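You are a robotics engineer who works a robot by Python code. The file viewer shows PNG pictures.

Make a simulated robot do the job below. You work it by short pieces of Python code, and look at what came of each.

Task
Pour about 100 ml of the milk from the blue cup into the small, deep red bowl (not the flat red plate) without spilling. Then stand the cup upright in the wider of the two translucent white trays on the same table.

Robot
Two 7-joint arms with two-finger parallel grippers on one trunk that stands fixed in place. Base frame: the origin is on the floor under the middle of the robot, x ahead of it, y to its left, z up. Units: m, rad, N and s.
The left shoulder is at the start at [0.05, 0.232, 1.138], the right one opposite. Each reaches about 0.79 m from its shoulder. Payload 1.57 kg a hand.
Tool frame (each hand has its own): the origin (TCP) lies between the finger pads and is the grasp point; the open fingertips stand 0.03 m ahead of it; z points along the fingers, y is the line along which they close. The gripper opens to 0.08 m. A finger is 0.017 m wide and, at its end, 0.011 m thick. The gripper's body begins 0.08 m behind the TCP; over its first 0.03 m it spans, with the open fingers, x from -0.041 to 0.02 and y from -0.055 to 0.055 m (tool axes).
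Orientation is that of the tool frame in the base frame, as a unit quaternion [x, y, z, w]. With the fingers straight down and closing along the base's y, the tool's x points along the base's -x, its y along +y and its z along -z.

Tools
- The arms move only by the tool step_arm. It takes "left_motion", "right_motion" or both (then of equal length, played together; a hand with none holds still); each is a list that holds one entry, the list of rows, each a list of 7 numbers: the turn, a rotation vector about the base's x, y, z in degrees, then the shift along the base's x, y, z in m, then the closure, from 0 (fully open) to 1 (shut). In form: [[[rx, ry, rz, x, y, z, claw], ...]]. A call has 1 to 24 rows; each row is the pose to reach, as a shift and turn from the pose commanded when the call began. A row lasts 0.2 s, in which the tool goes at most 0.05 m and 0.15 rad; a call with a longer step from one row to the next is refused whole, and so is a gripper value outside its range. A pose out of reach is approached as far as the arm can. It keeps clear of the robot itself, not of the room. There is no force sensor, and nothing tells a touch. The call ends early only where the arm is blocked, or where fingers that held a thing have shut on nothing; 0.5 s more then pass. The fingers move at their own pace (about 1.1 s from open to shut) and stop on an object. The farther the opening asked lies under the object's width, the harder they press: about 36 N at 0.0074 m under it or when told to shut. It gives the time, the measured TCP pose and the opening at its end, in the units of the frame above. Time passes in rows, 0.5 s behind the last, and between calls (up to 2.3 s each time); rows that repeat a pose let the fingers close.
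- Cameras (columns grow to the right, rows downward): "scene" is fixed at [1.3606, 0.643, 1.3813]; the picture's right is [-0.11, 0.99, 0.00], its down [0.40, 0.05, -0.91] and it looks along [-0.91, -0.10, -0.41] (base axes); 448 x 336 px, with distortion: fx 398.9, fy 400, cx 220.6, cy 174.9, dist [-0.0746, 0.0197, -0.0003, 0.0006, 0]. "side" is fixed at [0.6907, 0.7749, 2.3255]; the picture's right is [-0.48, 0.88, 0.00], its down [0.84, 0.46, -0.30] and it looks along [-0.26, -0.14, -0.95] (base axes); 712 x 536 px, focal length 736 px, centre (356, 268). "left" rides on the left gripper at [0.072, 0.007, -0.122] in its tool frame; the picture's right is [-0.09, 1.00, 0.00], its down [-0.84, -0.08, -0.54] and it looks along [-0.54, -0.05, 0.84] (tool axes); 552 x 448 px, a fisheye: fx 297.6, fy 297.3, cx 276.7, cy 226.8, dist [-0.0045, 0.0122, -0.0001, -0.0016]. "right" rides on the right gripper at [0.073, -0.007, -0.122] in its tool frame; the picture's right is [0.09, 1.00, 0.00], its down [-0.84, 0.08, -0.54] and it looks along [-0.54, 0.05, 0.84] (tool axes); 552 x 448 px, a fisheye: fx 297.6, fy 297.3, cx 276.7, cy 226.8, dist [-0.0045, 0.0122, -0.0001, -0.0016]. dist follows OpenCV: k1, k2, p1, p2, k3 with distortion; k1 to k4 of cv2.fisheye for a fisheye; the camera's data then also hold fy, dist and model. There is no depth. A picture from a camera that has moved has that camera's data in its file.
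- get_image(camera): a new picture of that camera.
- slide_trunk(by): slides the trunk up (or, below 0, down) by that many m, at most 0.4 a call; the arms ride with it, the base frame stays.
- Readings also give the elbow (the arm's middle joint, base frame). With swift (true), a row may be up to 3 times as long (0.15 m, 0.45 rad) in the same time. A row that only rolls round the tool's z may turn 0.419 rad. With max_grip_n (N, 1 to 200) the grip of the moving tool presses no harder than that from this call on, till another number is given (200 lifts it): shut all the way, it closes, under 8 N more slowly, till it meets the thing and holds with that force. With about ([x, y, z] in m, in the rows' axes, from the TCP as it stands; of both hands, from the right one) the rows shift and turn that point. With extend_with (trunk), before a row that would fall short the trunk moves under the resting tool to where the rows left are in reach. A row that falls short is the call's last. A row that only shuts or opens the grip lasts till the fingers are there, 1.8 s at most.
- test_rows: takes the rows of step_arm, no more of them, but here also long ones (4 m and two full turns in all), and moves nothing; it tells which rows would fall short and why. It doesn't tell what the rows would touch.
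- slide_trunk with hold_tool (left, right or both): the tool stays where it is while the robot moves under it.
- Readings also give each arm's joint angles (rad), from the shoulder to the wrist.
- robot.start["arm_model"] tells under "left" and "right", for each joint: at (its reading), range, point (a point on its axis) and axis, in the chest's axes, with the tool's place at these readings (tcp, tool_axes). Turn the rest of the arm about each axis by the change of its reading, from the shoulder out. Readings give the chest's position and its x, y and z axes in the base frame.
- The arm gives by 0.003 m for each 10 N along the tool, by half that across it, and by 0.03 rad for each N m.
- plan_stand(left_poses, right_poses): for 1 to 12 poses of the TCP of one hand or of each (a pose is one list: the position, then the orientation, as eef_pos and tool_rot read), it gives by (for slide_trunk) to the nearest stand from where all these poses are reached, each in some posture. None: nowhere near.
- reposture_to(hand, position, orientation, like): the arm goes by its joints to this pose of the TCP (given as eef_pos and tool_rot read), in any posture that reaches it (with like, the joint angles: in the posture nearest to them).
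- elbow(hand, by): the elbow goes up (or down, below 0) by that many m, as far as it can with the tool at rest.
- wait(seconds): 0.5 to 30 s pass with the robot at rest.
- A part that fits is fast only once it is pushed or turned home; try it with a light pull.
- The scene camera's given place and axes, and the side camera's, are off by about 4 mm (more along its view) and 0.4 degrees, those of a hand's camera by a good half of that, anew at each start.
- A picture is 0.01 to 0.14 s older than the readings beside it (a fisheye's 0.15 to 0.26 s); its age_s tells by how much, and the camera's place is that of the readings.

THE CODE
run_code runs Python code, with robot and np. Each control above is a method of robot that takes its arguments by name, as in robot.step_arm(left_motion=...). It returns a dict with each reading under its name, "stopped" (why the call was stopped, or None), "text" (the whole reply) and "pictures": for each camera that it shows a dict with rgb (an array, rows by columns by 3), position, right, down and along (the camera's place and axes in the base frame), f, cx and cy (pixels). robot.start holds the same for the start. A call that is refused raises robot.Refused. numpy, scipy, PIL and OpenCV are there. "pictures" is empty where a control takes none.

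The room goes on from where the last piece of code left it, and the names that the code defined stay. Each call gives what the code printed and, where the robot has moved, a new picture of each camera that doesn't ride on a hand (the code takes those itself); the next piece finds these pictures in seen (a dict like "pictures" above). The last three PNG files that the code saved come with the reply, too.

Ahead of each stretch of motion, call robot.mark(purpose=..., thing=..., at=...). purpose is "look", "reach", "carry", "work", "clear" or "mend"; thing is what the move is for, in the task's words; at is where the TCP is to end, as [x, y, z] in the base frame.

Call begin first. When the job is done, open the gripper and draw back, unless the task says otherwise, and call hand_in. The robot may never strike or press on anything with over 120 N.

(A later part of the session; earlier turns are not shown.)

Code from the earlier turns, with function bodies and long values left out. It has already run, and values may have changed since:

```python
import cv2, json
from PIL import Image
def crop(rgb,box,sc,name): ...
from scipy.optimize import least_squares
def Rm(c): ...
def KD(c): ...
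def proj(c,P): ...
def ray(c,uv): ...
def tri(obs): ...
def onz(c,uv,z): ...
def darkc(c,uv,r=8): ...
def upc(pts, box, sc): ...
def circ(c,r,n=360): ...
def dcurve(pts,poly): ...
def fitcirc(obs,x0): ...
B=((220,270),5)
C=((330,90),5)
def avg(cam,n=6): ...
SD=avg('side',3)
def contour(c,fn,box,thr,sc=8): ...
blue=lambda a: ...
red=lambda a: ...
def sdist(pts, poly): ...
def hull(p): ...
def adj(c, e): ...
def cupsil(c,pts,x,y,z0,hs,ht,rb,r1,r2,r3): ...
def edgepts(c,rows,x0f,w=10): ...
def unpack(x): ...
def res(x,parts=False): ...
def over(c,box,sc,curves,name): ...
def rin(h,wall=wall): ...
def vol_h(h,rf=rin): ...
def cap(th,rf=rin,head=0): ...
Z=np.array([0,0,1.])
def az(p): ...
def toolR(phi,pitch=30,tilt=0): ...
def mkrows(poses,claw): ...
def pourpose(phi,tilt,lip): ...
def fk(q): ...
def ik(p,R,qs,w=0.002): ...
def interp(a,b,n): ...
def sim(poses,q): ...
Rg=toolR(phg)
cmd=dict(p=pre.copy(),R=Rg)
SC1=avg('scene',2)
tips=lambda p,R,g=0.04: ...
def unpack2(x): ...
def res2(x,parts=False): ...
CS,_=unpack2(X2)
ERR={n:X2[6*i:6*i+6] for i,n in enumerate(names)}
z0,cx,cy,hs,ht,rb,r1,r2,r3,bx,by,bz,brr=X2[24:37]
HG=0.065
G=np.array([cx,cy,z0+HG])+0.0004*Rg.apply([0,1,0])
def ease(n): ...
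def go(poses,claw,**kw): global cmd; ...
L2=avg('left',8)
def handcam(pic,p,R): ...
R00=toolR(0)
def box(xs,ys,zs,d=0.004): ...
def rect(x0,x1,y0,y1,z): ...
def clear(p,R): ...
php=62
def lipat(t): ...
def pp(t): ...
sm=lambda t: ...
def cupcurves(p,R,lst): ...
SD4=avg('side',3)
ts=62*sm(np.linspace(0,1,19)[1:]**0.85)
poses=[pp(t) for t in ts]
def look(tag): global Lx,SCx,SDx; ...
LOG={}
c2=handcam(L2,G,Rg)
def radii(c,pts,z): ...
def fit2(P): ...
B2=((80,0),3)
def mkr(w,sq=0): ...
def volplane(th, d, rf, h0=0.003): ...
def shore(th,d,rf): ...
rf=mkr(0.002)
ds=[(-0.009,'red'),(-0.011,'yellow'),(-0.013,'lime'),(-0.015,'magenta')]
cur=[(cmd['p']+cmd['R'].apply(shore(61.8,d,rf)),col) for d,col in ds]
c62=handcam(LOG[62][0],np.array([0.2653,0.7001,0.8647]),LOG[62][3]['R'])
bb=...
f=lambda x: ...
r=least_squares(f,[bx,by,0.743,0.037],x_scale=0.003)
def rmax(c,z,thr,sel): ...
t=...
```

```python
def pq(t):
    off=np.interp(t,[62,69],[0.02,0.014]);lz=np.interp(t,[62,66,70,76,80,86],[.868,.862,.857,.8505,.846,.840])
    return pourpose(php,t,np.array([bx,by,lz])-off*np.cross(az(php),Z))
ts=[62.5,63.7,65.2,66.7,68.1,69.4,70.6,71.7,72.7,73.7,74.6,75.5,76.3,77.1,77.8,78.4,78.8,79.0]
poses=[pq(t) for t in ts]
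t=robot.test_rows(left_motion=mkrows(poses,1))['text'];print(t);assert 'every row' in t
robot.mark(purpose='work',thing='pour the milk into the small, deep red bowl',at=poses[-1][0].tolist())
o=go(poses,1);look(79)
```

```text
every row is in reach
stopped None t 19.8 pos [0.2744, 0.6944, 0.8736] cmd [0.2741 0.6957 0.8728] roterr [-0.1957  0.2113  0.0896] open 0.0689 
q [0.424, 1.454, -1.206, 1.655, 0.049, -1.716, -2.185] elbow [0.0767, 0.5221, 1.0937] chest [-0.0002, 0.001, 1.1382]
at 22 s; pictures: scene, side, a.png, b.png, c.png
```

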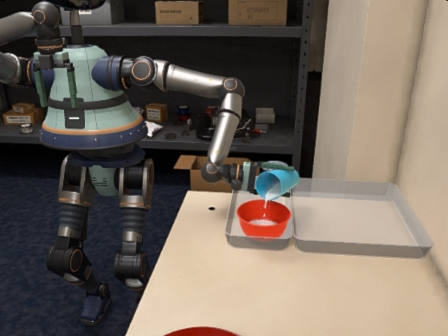

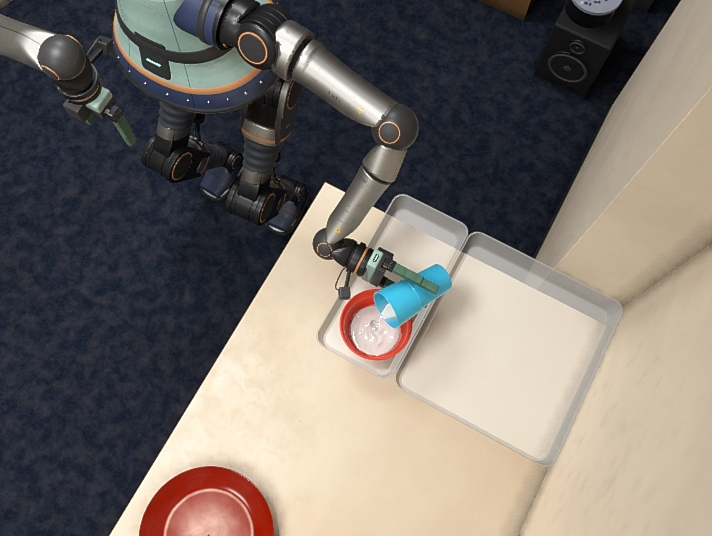

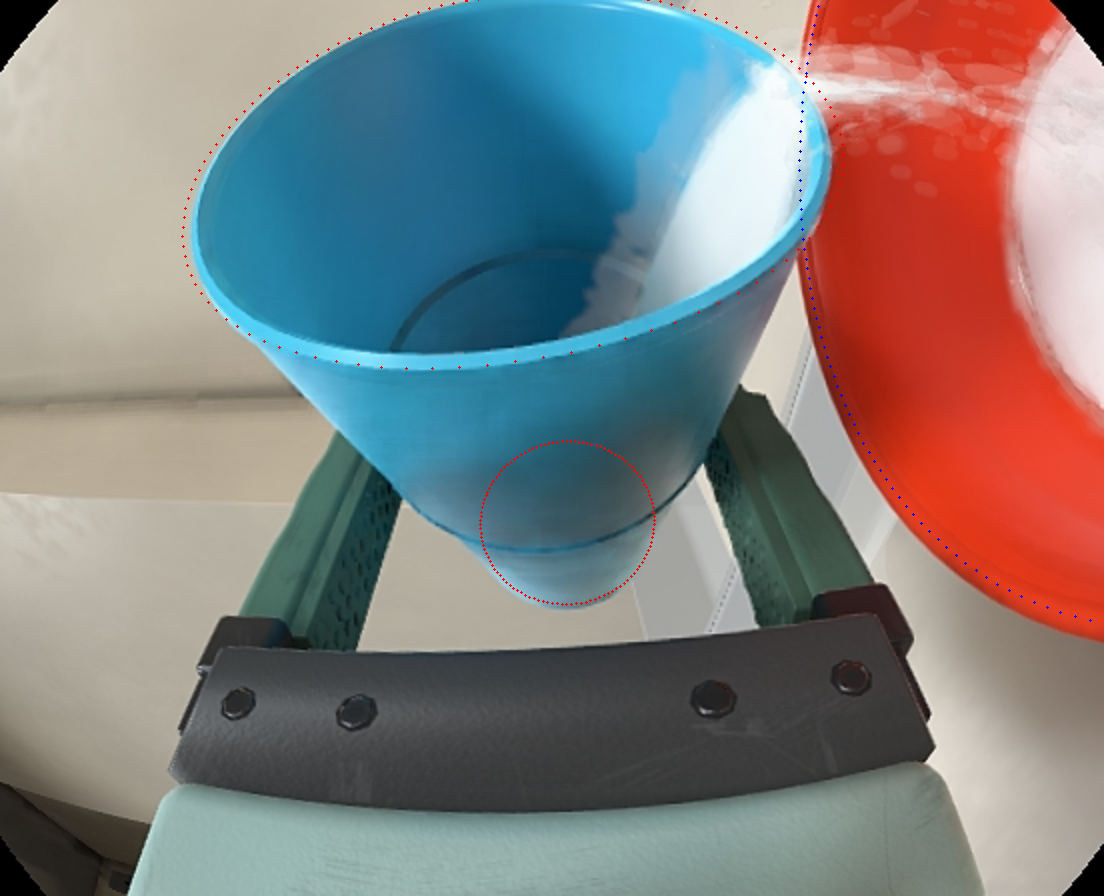

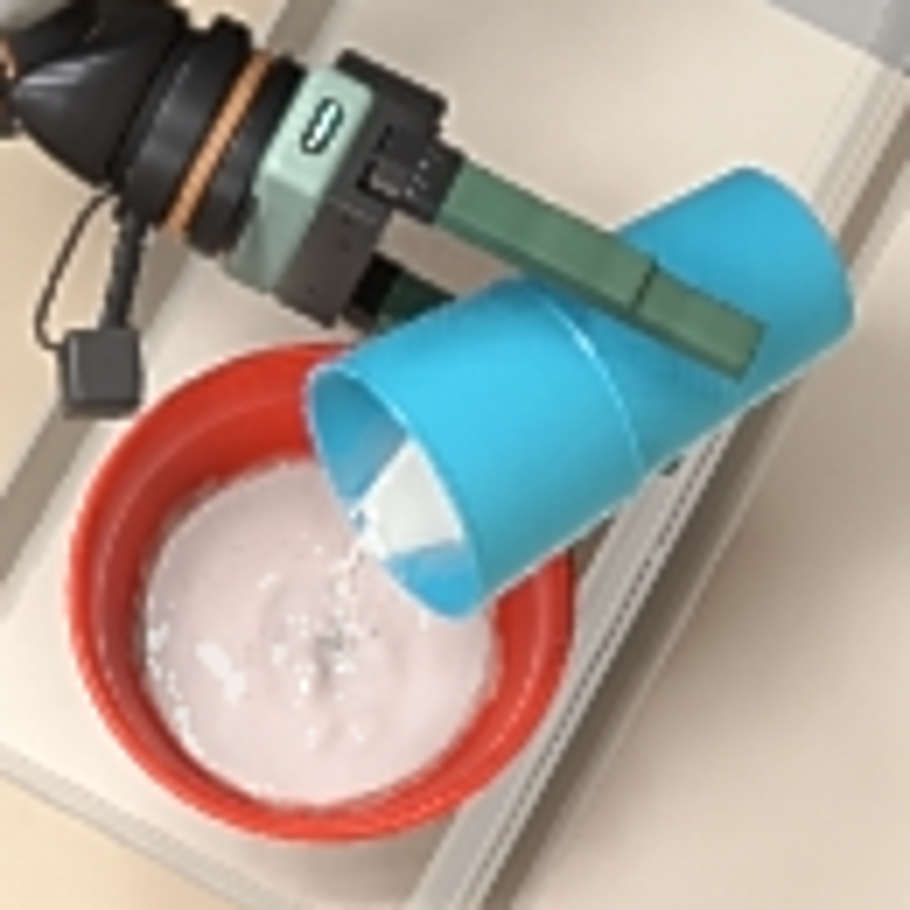

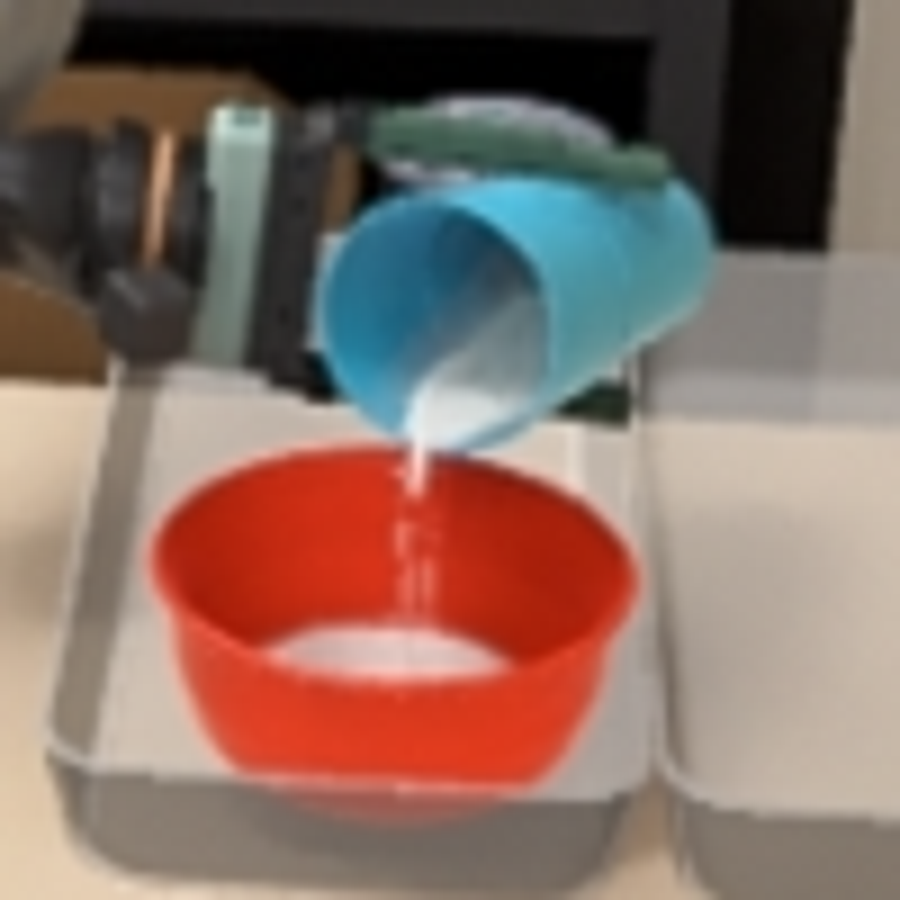

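```python
Lx=avg('left',1);SDx=avg('side',1);SCx=avg('scene',1)
def pool(SDx,SCx,Lx=None,pose=None):
    sd=adj(SDx,ERR['sd']);sc=adj(SCx,ERR['sc']);obs=[]
    def edge(c,angs):
        g=red(c['rgb'].astype(np.float32));b=blue(c['rgb'].astype(np.float32));out=[]
        for a in angs:
            rr=np.linspace(0.044,0.068,100);u=proj(c,np.array([bx,by,0.758])+rr[:,None]*az(a)).astype(np.float32)
            if u.min()<1 or u[:,0].max()>g.shape[1]-2:continue
            v=cv2.remap(g,u[None,:,0],u[None,:,1],cv2.INTER_LINEAR)[0];bl=cv2.remap(b,u[None,:,0],u[None,:,1],cv2.INTER_LINEAR)[0]
            if v[0]>60 or v[-1]<110 or bl.max()>15:continue
            out.append(u[np.argmax(v>(v[0]+v[-1])/2)])
        return np.array(out,float)
    obs=[(sd,edge(sd,range(0,360,8))),(sc,edge(sc,range(150,215,8)))]
    if Lx is not None:
        c=handcam(Lx,*pose);e=edge(c,range(0,360,8))
        if len(e):obs.append((c,e))
    for sel in ([0,1],[0,2]):
        if max(sel)>=len(obs):continue
        f=lambda x:np.r_[np.concatenate([sdist(obs[i][1],hull(proj(obs[i][0],circ(x[:3],x[3],120)))) for i in sel])]
        r=least_squares(f,[bx,by,0.758,0.055],x_scale=0.003);print(sel,[len(obs[i][1]) for i in sel],r.x,np.sqrt(np.mean(r.fun**2)).round(2))
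    return obs
pm=np.array(o['left_eef_pos'])
obs=pool(SDx,SCx,Lx,((pm+cmd['p'])/2,cmd['R']))
ds=[(-0.002,'red'),(0,'yellow'),(0.002,'lime'),(0.004,'magenta')]
print([(d,round(volplane(79,d,rf))) for d,_ in ds])
cur=[(cmd['p']+cmd['R'].apply(shore(79,d,rf)),col) for d,col in ds]
over(handcam(Lx,cmd['p'],cmd['R']),(270,0,552,230),4,cur,'a.png')
crop(SDx['rgb'],(330,270,440,370),9,'b.png')
over(adj(SCx,ERR['sc']),(230,158,305,240),12,cur[1:3]+cupcurves(cmd['p'],cmd['R'],[(ht,r3,'black')]),'c.png')
```

```text
[0, 1] [16, 9] [0.3672 0.6455 0.7574 0.0571] 0.13
[0, 2] [16, 14] [0.3671 0.646  0.7594 0.0569] 1.82
[(-0.002, 23), (0, 33), (0.002, 45), (0.004, 59)]
at 24 s; pictures: a.png, b.png, c.png
```

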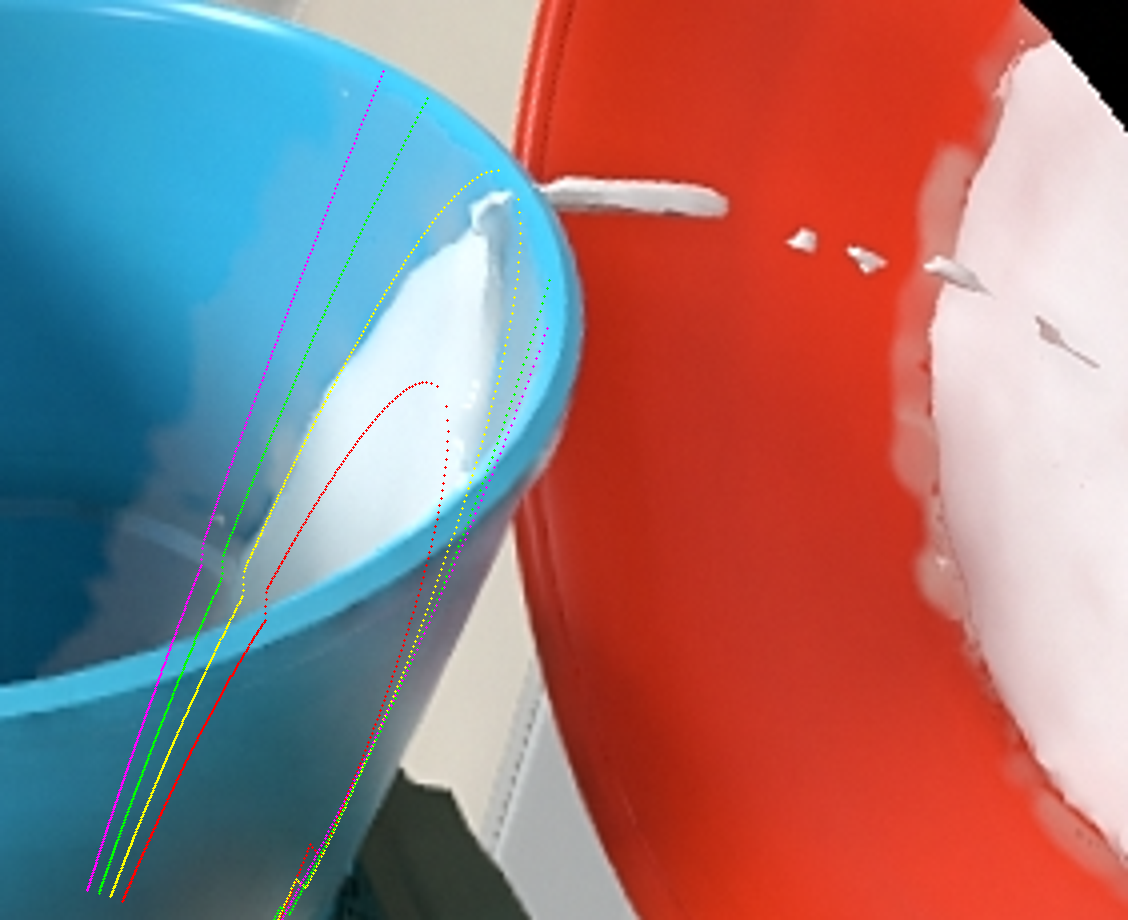

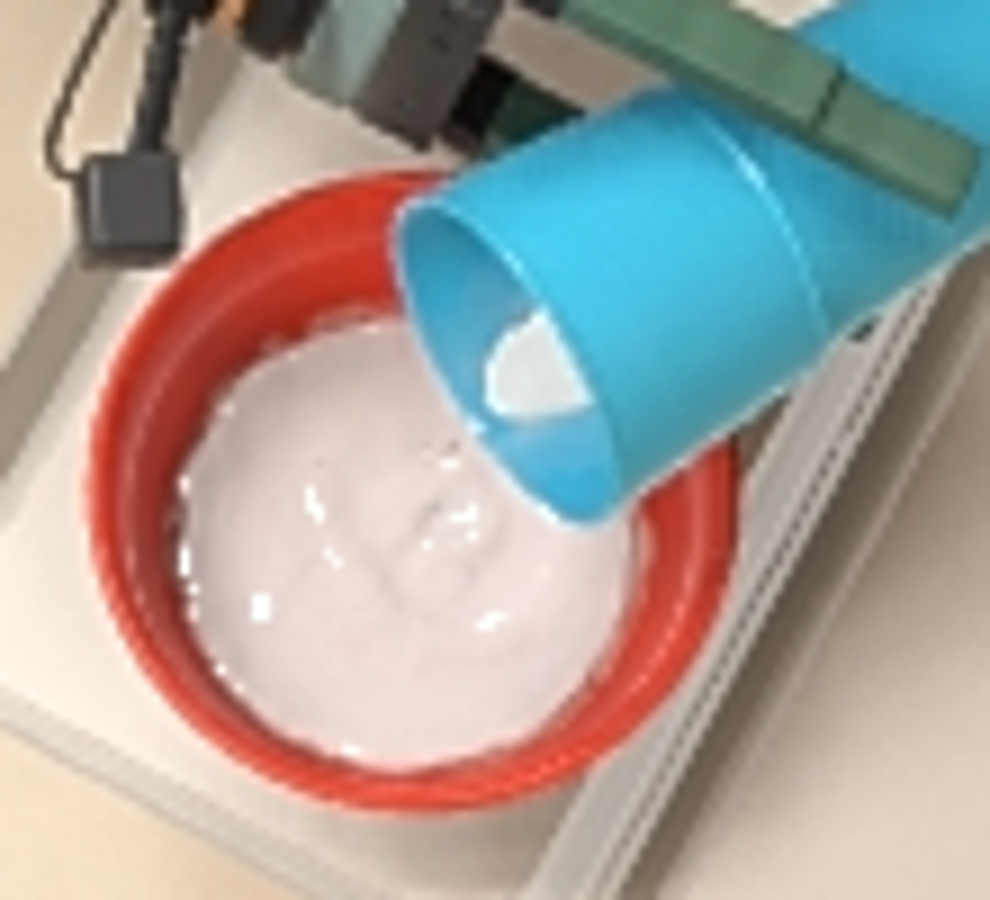

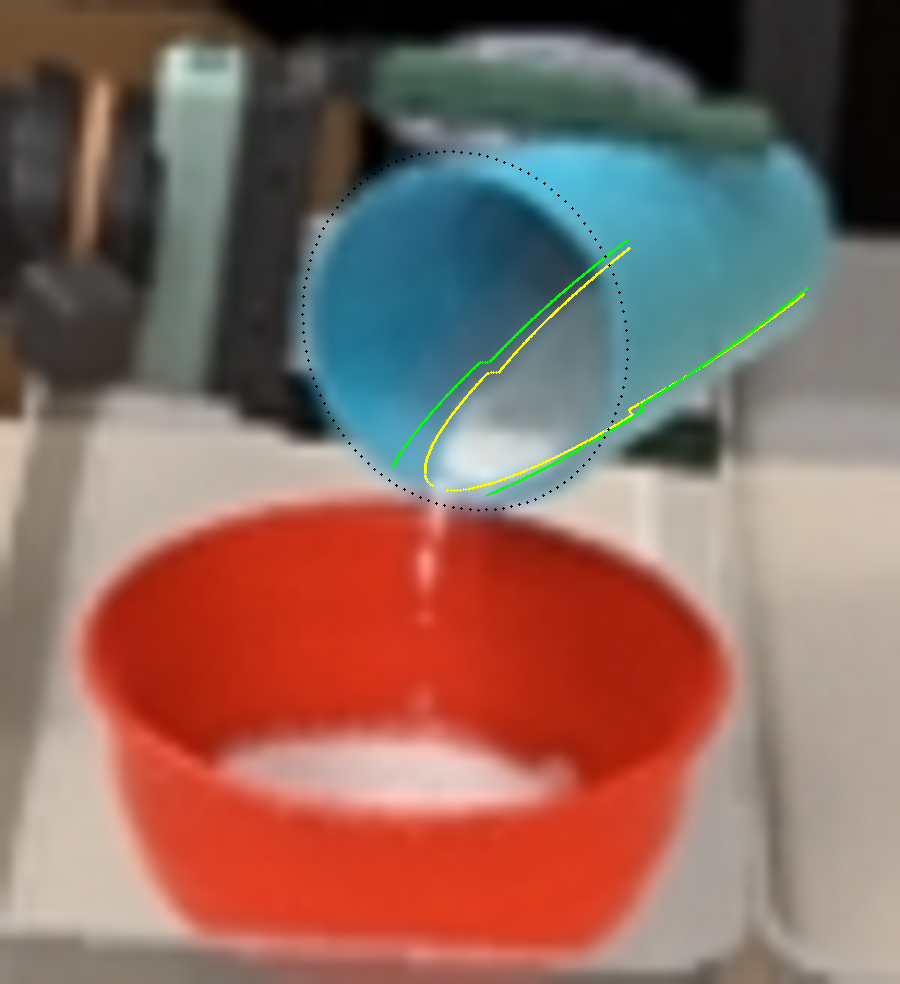

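```python
ts=[78,75.5,72.5,69,65.5,62,57,51,44,36.5,29,21.5,14.5,8.5,4,1.2,0]
poses=[pq(t) if t>=62 else pp(t) for t in ts]
t=robot.test_rows(left_motion=mkrows(poses,1))['text'];print(t);assert 'every row' in t
robot.mark(purpose='work',thing='end the pour, blue cup upright again',at=poses[-1][0].tolist())
o=go(poses,1);look('up')
```

```text
every row is in reach
stopped None t 30.4 pos [0.266, 0.7004, 0.9066] cmd [0.2658 0.7001 0.9058] roterr [0.0074 0.1658 0.2183] open 0.0688 
q [0.579, 2.0, -1.431, 1.958, 0.086, -0.836, -0.855] elbow [-0.0055, 0.505, 1.2248] chest [-0.0001, -0.0002, 1.1372]
at 30 s; pictures: scene, side, a.png, b.png, c.png
```

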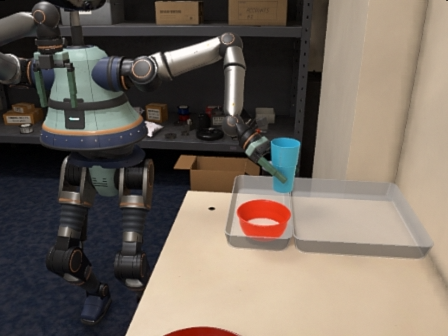

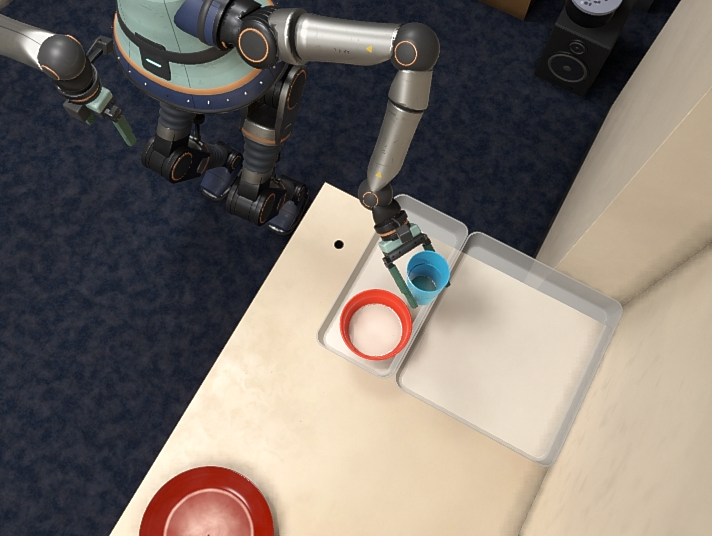

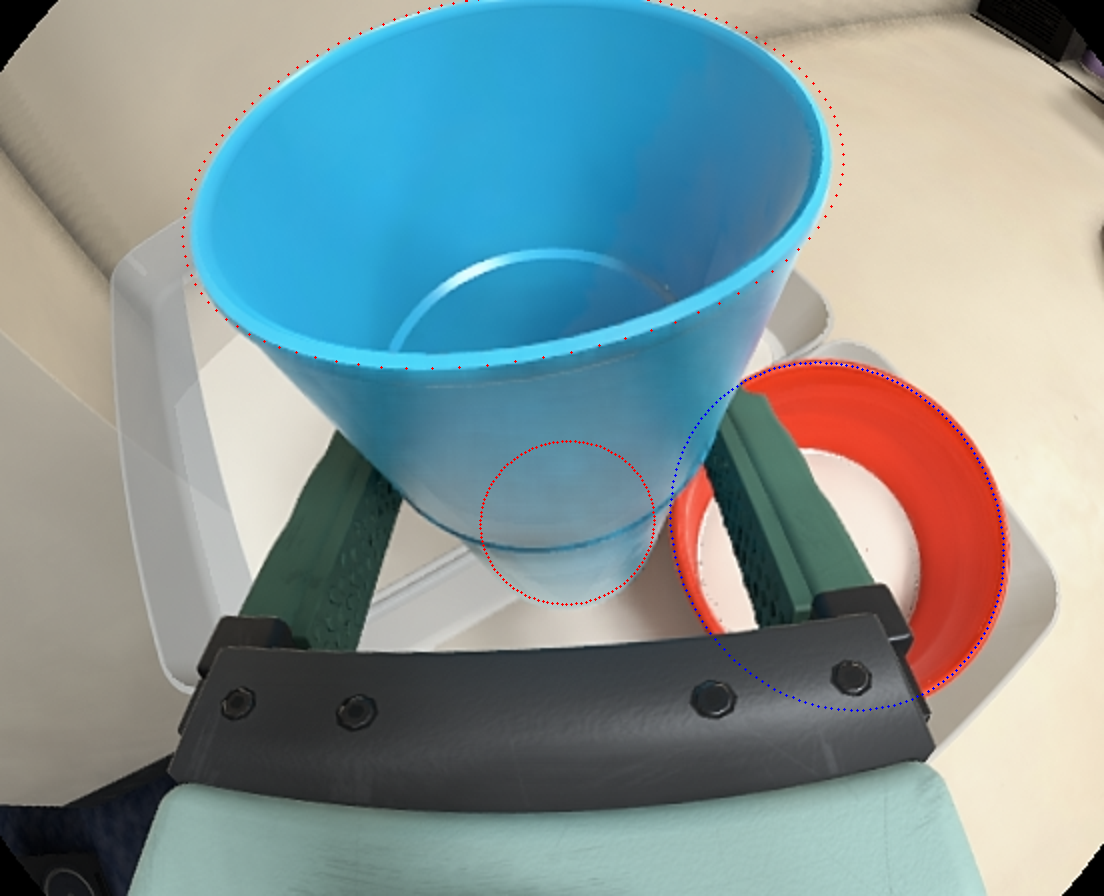

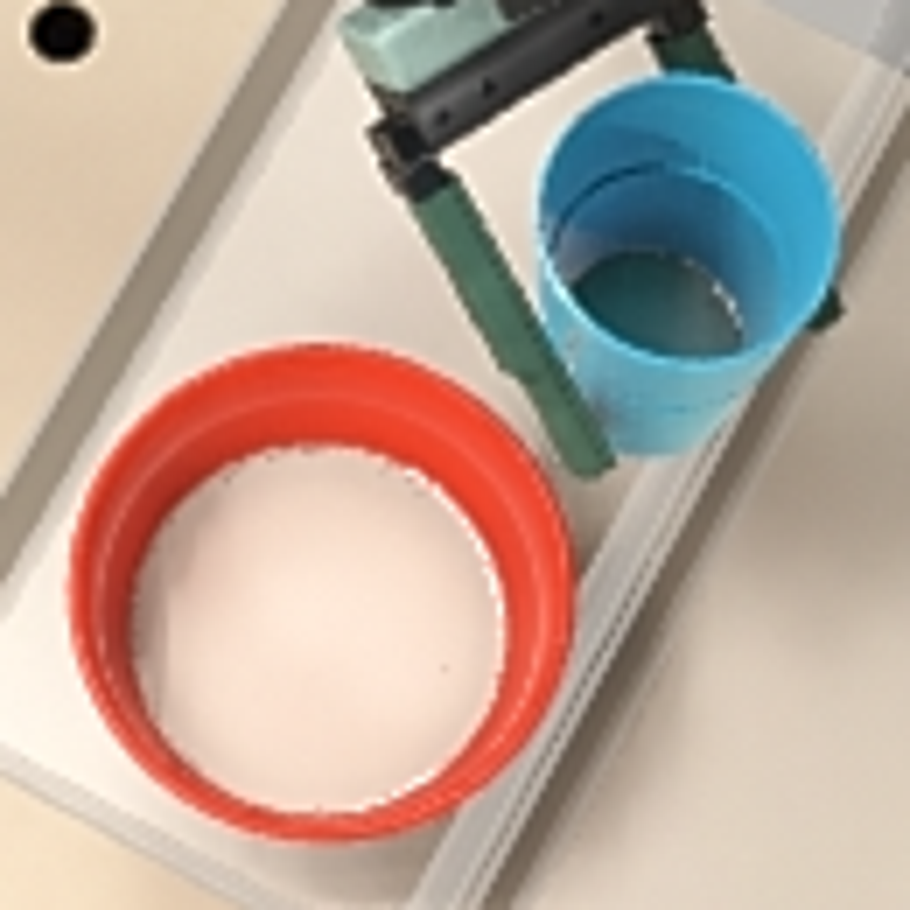

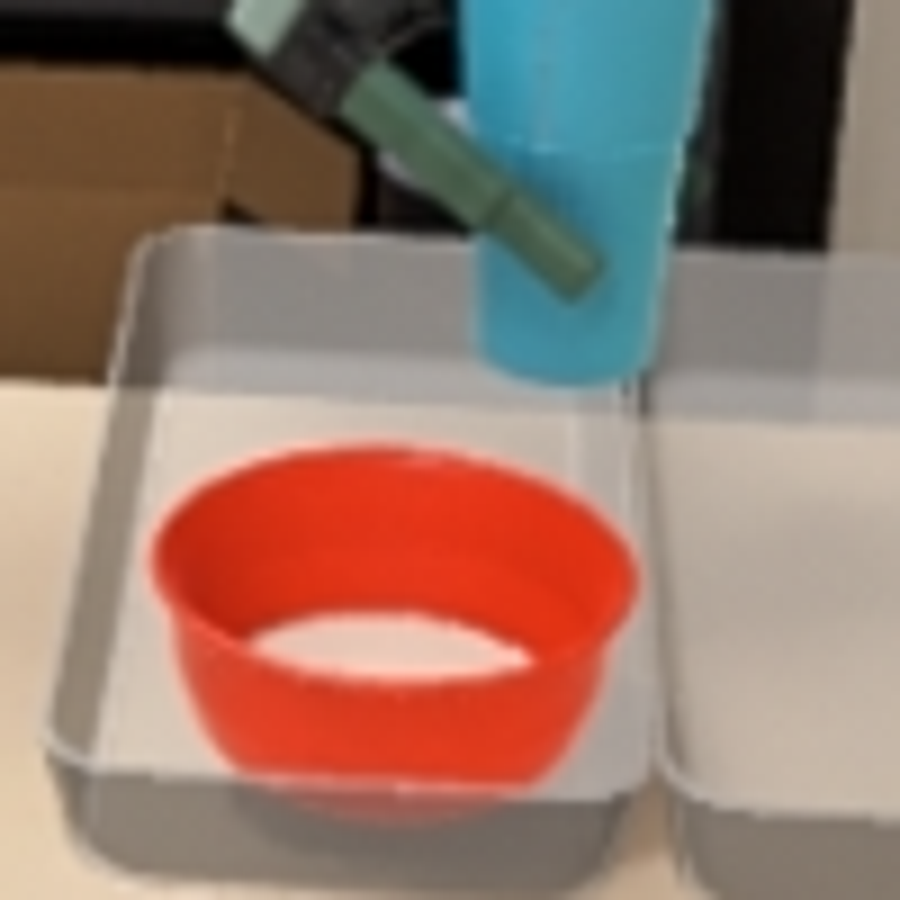

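```python
SD5=avg('side',3);SC5=avg('scene',3);L5=avg('left',6)
obs=pool(SD5,SC5,L5,(cmd['p'],cmd['R']))
lst=[(ht,r3,'black'),(hs,0.034,'yellow')]+[(h,float(rf(h)),c) for h,c in [(0.06,'red'),(0.05,'lime'),(0.025,'orange'),(0.015,'magenta')]]
ims=[]
for S in (SD4,SD5):
    S=dict(adj(S,ERR['sd']));S['rgb']=255*(S['rgb']/255)**0.7
    ims.append(over(S,(400,245,456,305),12,[(P[::2],c) for P,c in cupcurves(cmd['p'],cmd['R'],lst)],'t.png'))
im=Image.new('RGB',(ims[0].width*2,ims[0].height));im.paste(ims[0],(0,0));im.paste(ims[1],(ims[0].width,0));im.save('a.png')
d=np.clip(128+5*(SD5['rgb']*SD4['rgb'].mean()/SD5['rgb'].mean()-SD4['rgb']),0,255);crop(d,(310,220,480,390),6,'b.png')
d=np.clip(128+5*(SC5['rgb']*SC1['rgb'][260:,250:].mean()/SC5['rgb'][260:,250:].mean()-SC1['rgb']),0,255);crop(d,(210,150,330,270),7,'c.png')
```

```text
[0, 1] [35, 9] [0.3663 0.6462 0.7584 0.0591] 0.15
[0, 2] [35, 18] [0.367  0.6458 0.7618 0.0591] 0.66
at 30 s; pictures: a.png, b.png, c.png
```

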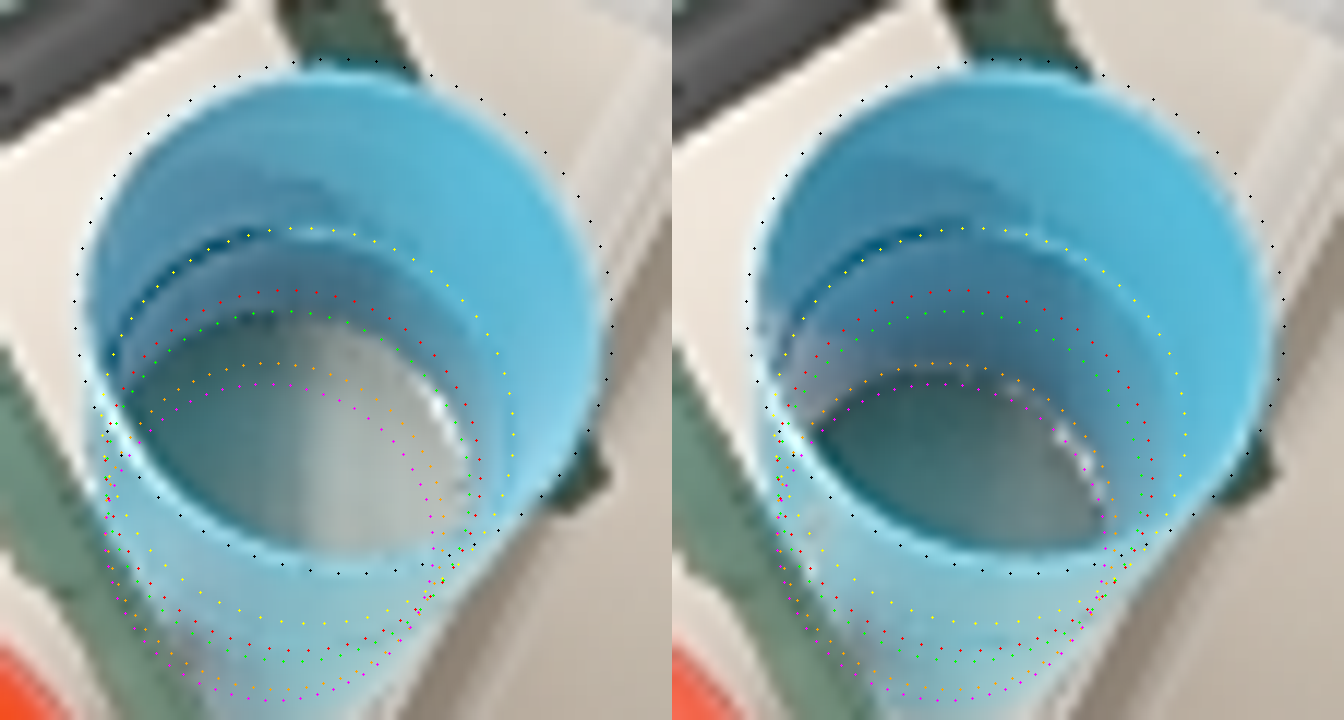

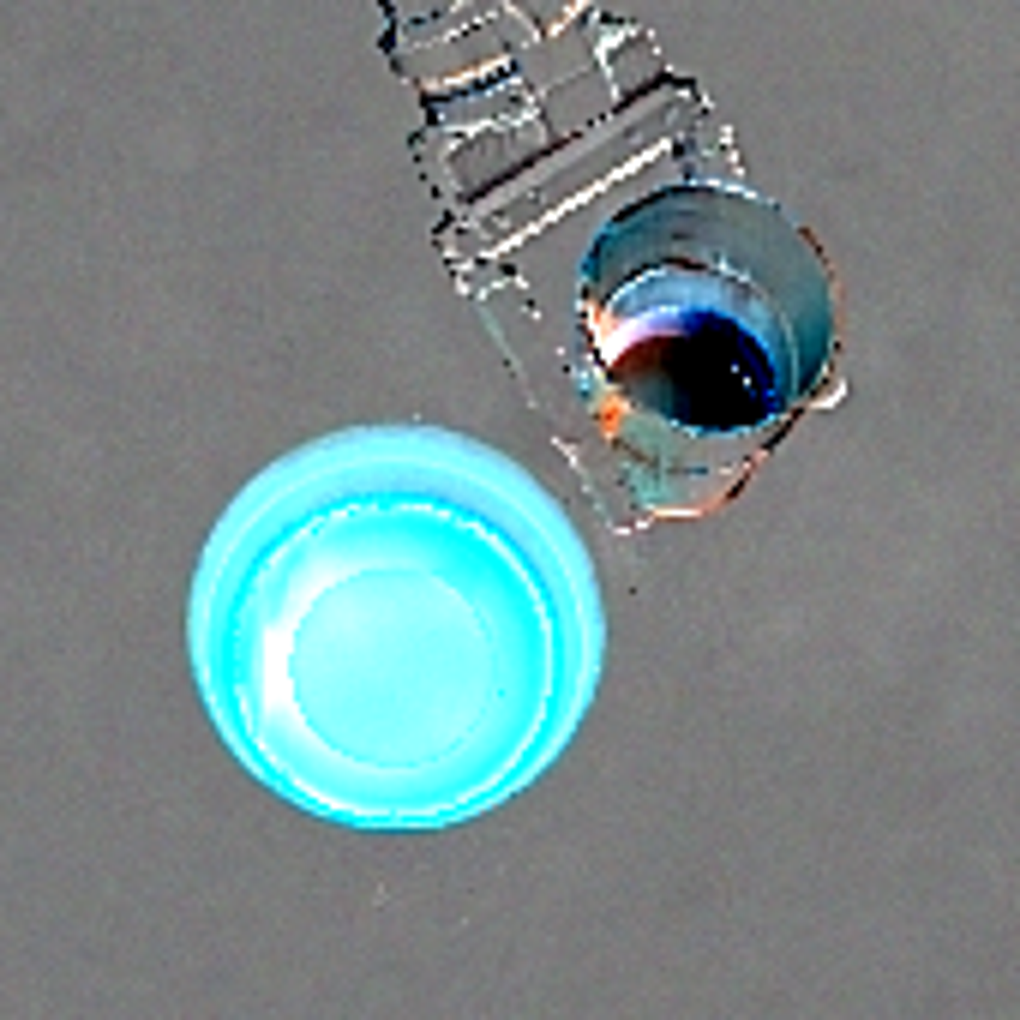

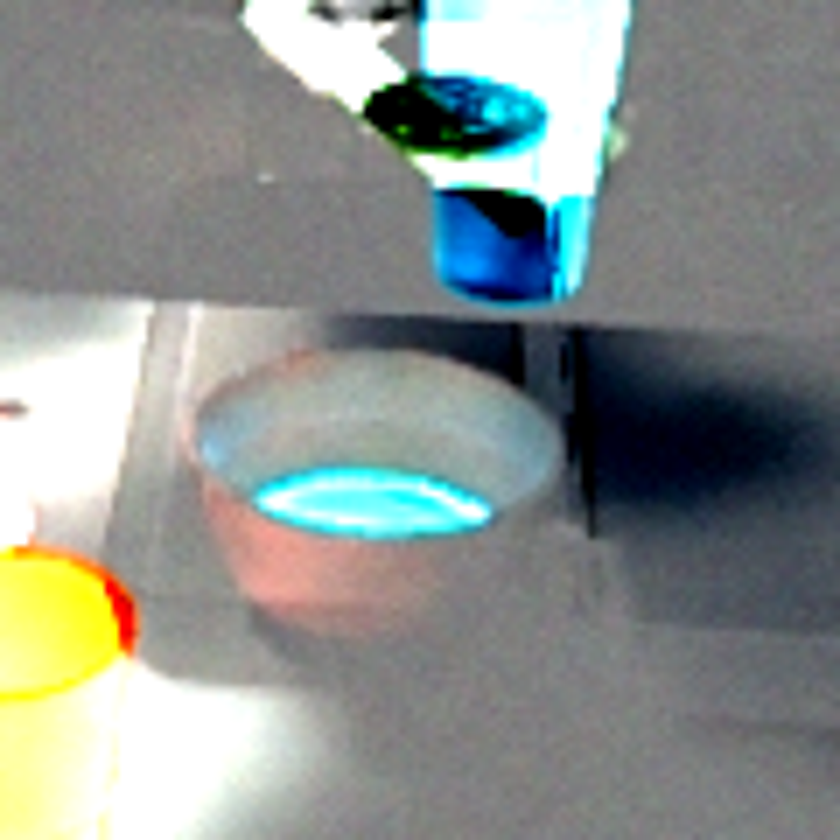

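```python
PL=np.array([0.27,0.88,G[2]+0.003]);phl=70
N=17;poses=[];S0=cmd['p'].copy()
for i in range(1,N+1):
    u=sm(i/11);p=S0+(PL-S0)*u;p[2]=S0[2]+(PL[2]-S0[2])*sm(np.clip((i-5)/(N-5),0,1)**0.8)
    poses.append((p,toolR(php+(phl-php)*u)))
print(np.array([clear(*a) for a in poses]).min(0));print([round(float(p[2]),4) for p,_ in poses])
t=robot.test_rows(left_motion=mkrows(poses,1))['text'];print(t);assert 'every row' in t
assert np.array([clear(*a) for a in poses]).min(0)[:4].min()>0.015
robot.mark(purpose='carry',thing='blue cup into the wider translucent white tray',at=PL.tolist())
o=go(poses,1)
avg('left',3);L6=avg('left',6);SC6=avg('scene',2);SD6=avg('side',2)
cur=cupcurves(cmd['p'],cmd['R'],[(ht,r3,'red'),(0.002,rb,'red')])
over(handcam(L6,cmd['p'],cmd['R']),(0,0,552,448),2,cur,'a.png')
crop(SC6['rgb'],(290,150,390,250),9,'b.png')
```

```text
[0.03  0.055 0.049 0.04  0.74  0.782]
[0.9058, 0.9058, 0.9058, 0.9058, 0.9058, 0.9007, 0.8914, 0.8802, 0.8682, 0.856, 0.8443, 0.8335, 0.824, 0.8162, 0.8102, 0.8065, 0.8051]
every row is in reach
stopped None t 34.0 pos [0.2702, 0.8796, 0.8081] cmd [0.27   0.88   0.8051] roterr [ 0.0562  0.0295 -0.0972] open 0.0688 
q [0.426, 1.429, -1.325, 0.782, 0.162, -0.307, -0.916] elbow [0.0815, 0.5197, 1.0831] chest [-0.0002, -0.0005, 1.1373]
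at 34 s; pictures: scene, side, a.png, b.png
```

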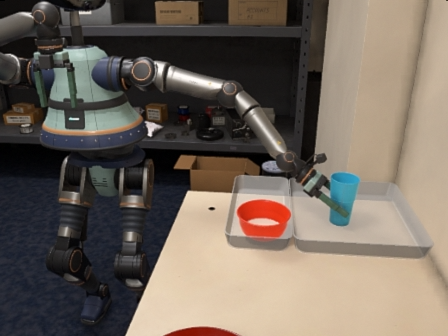

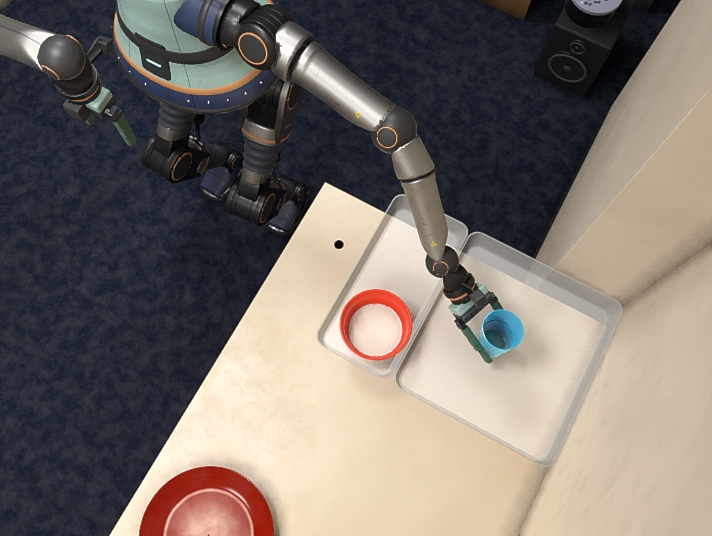

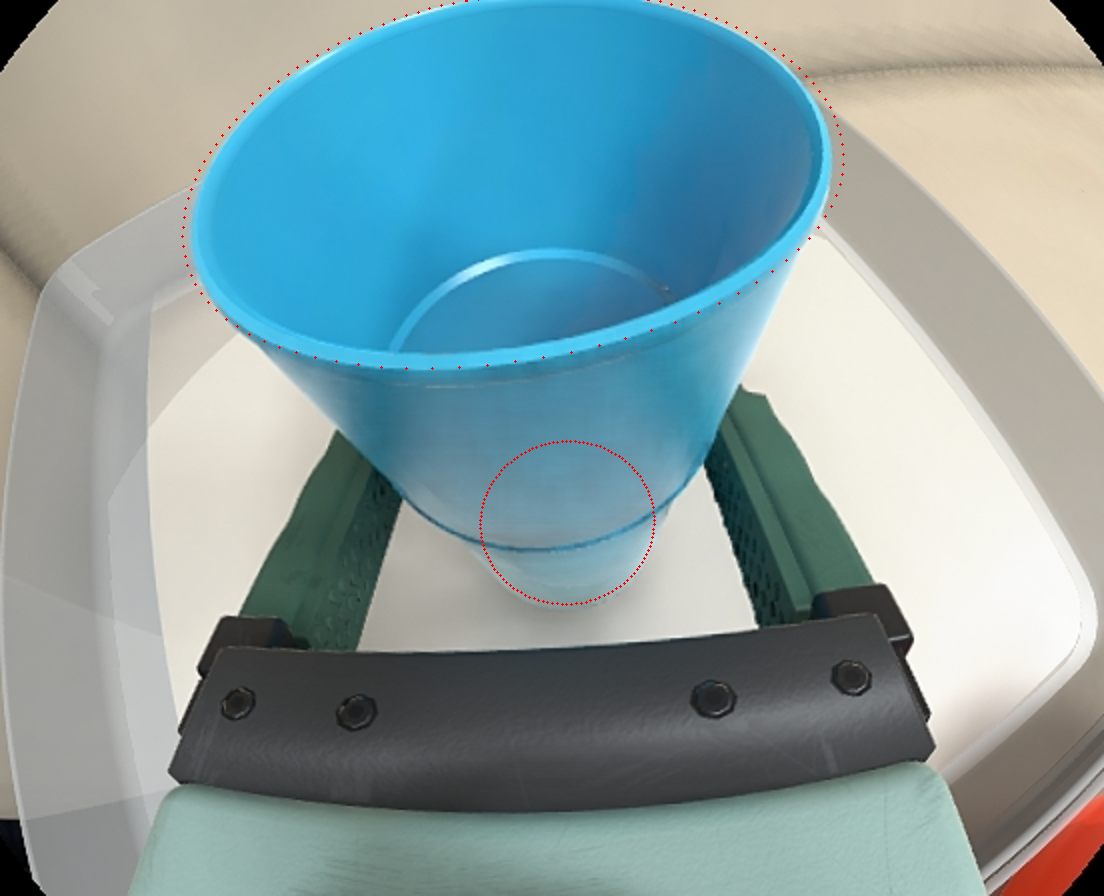

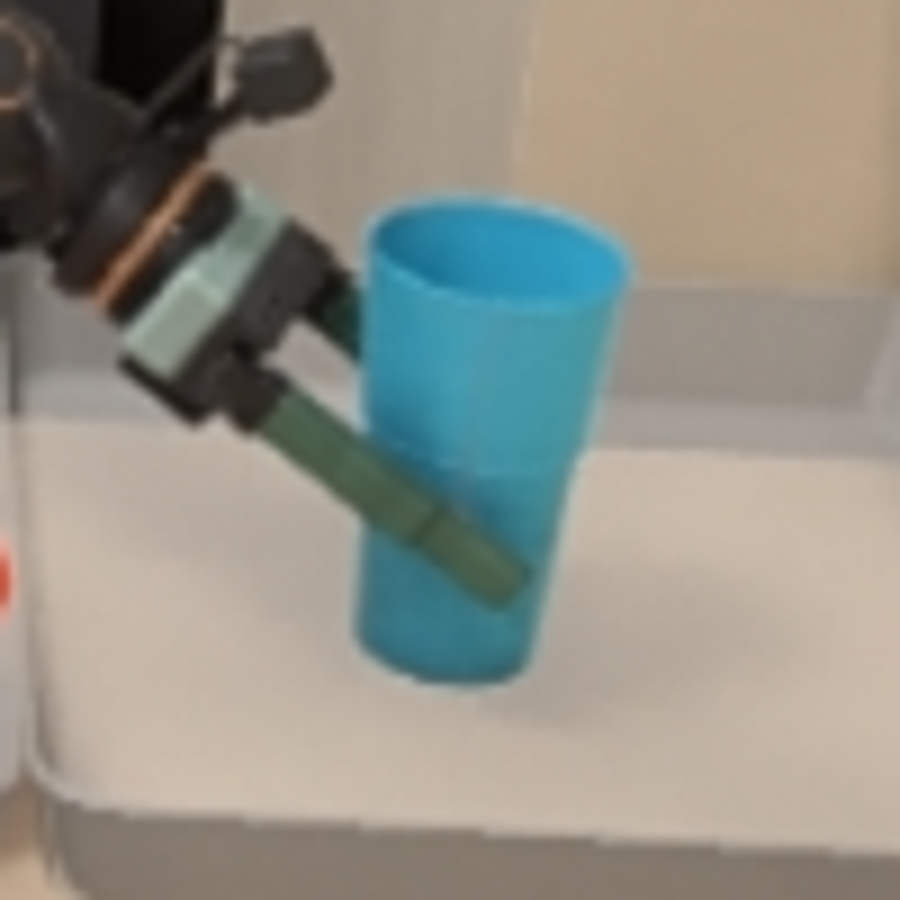

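```python
Rl=cmd['R'];back=-0.16*Rl.apply(Z)
poses=[(PL.copy(),Rl)]+[(PL+back*t+Z*0.05*sm((t-0.4)/0.6),Rl) for t in ease(10)]
print(np.array([clear(*a) for a in poses]).min(0))
t=robot.test_rows(left_motion=mkrows(poses,0))['text'];print(t);assert 'every row' in t
robot.mark(purpose='clear',thing='blue cup',at=poses[-1][0].tolist())
o=go(poses,0)
avg('left',3);L7=avg('left',6);SC7=avg('scene',2);SD7=avg('side',2)
cur=[(circ([PL[0],PL[1],z0+0.004+h],r_,90),'red') for h,r_ in[(ht,r3),(0.002,rb)]]+[(circ([bx,by,bz],brr,120),'blue')]
over(handcam(L7,cmd['p'],cmd['R']),(0,0,552,448),2,cur,'a.png')
over(adj(SC7,ERR['sc']),(215,150,440,270),5,cur,'b.png')
d=np.clip(128+3*(SD7['rgb']*SD['rgb'][450:,300:500].mean()/SD7['rgb'][450:,300:500].mean()-SD['rgb']),0,255);crop(d,(130,170,650,536),2,'c.png')
```

```text
[0.086 0.055 0.041 0.04  0.74  0.782]
every row is in reach
stopped None t 36.8 pos [0.2231, 0.7497, 0.9363] cmd [0.2226 0.7498 0.9351] roterr [ 0.0562  0.0295 -0.0972] open 0.0801 
q [0.435, 2.101, -1.372, 1.873, 0.183, -0.733, -0.766] elbow [-0.0021, 0.4952, 1.2617] chest [0.0005, 0.0005, 1.1384]
at 37 s; pictures: scene, side, a.png, b.png, c.png
```

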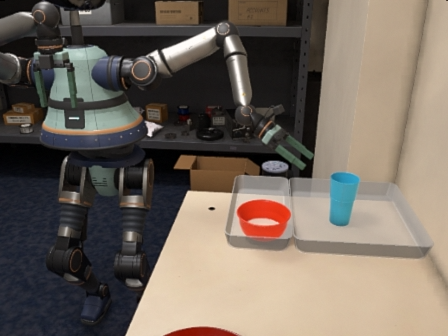

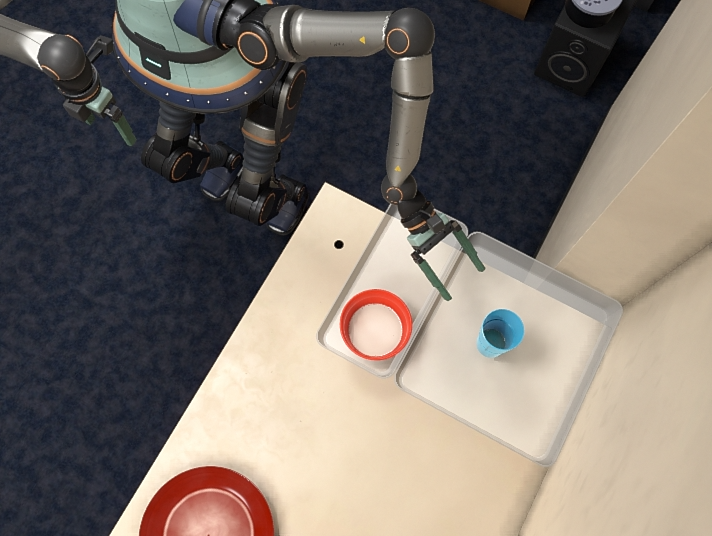

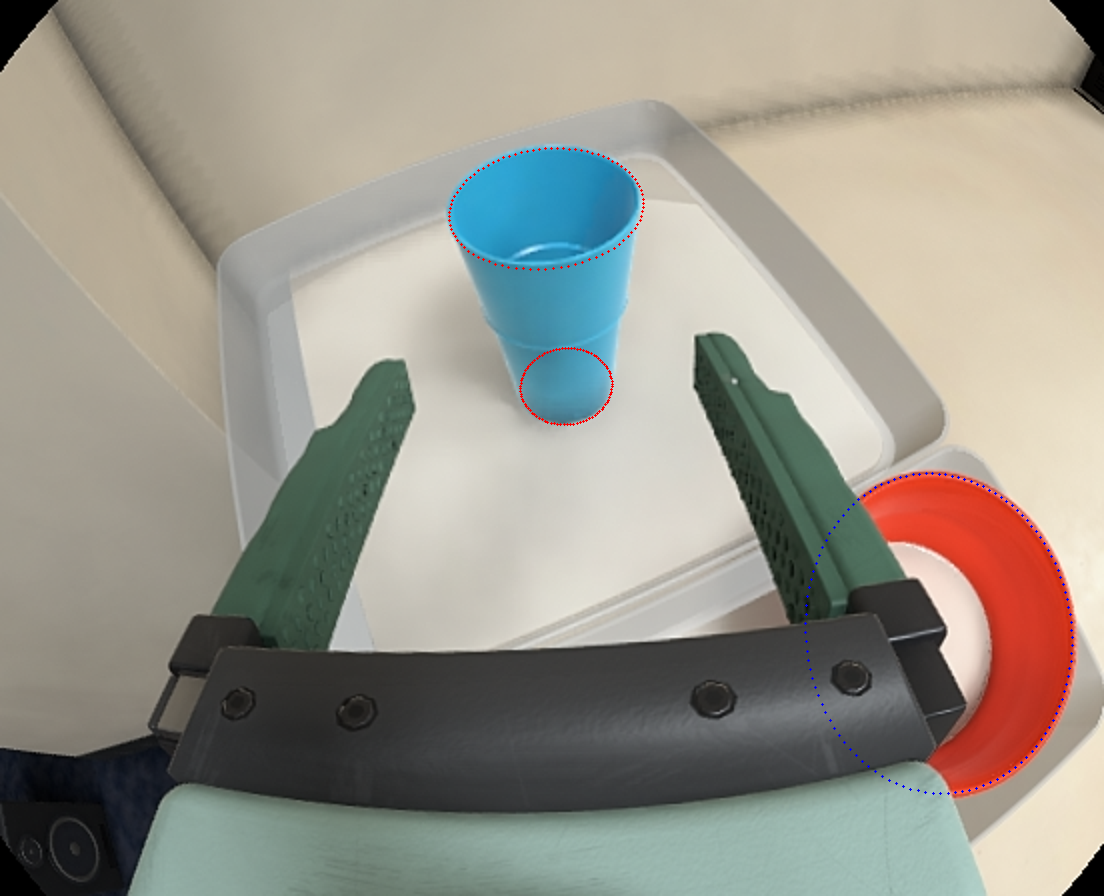

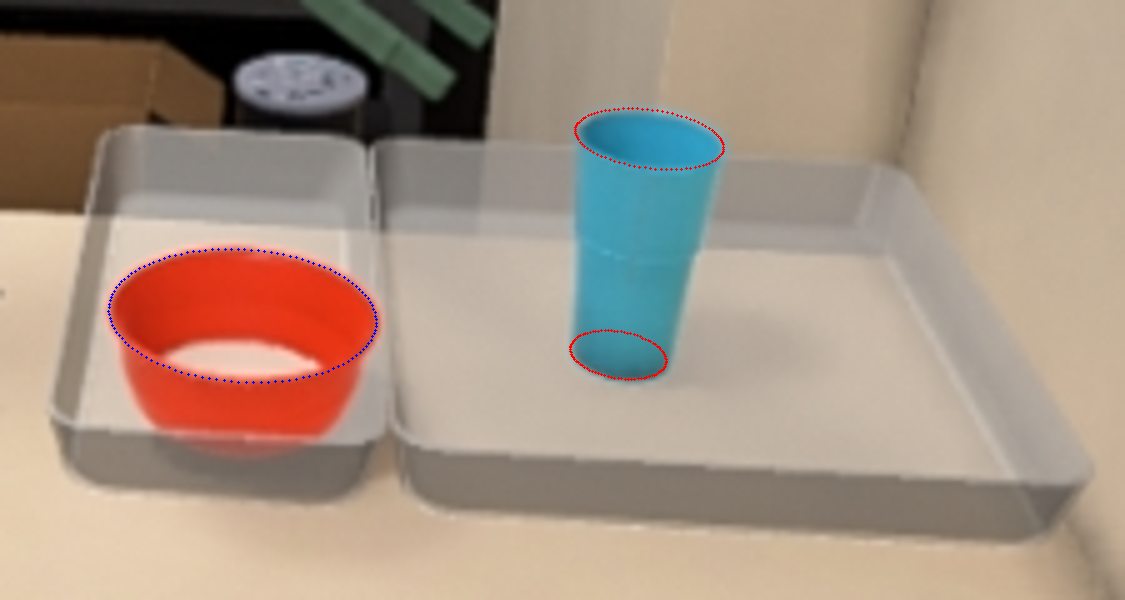

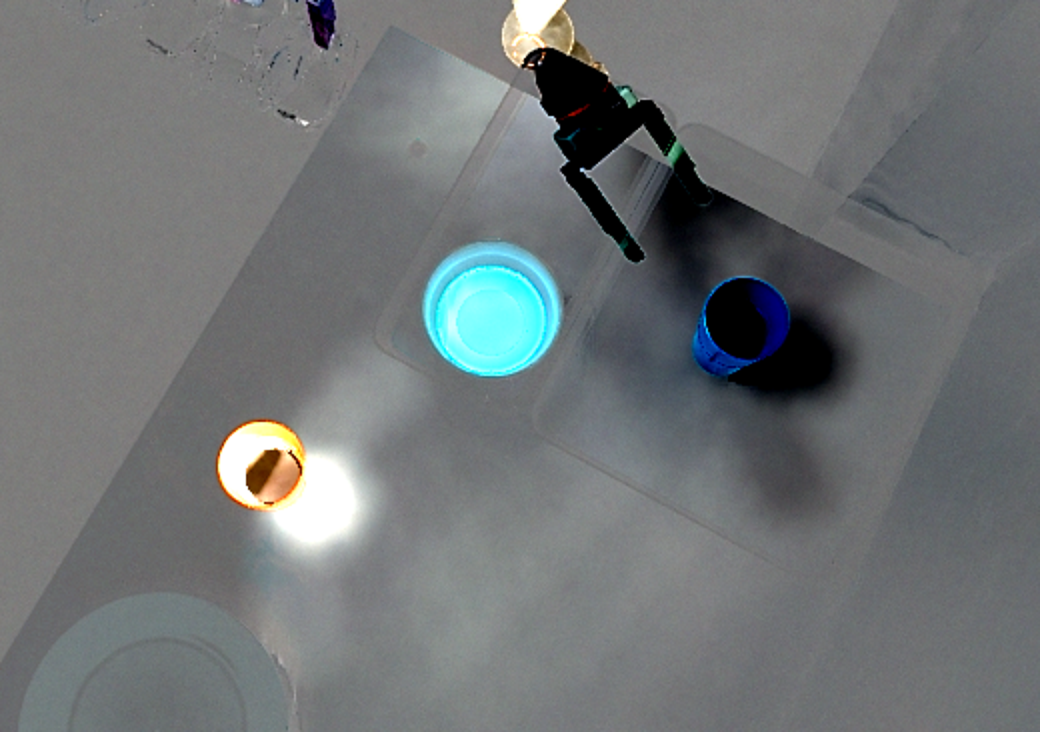

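Request:
hand_in()

```text
Handed in.
```

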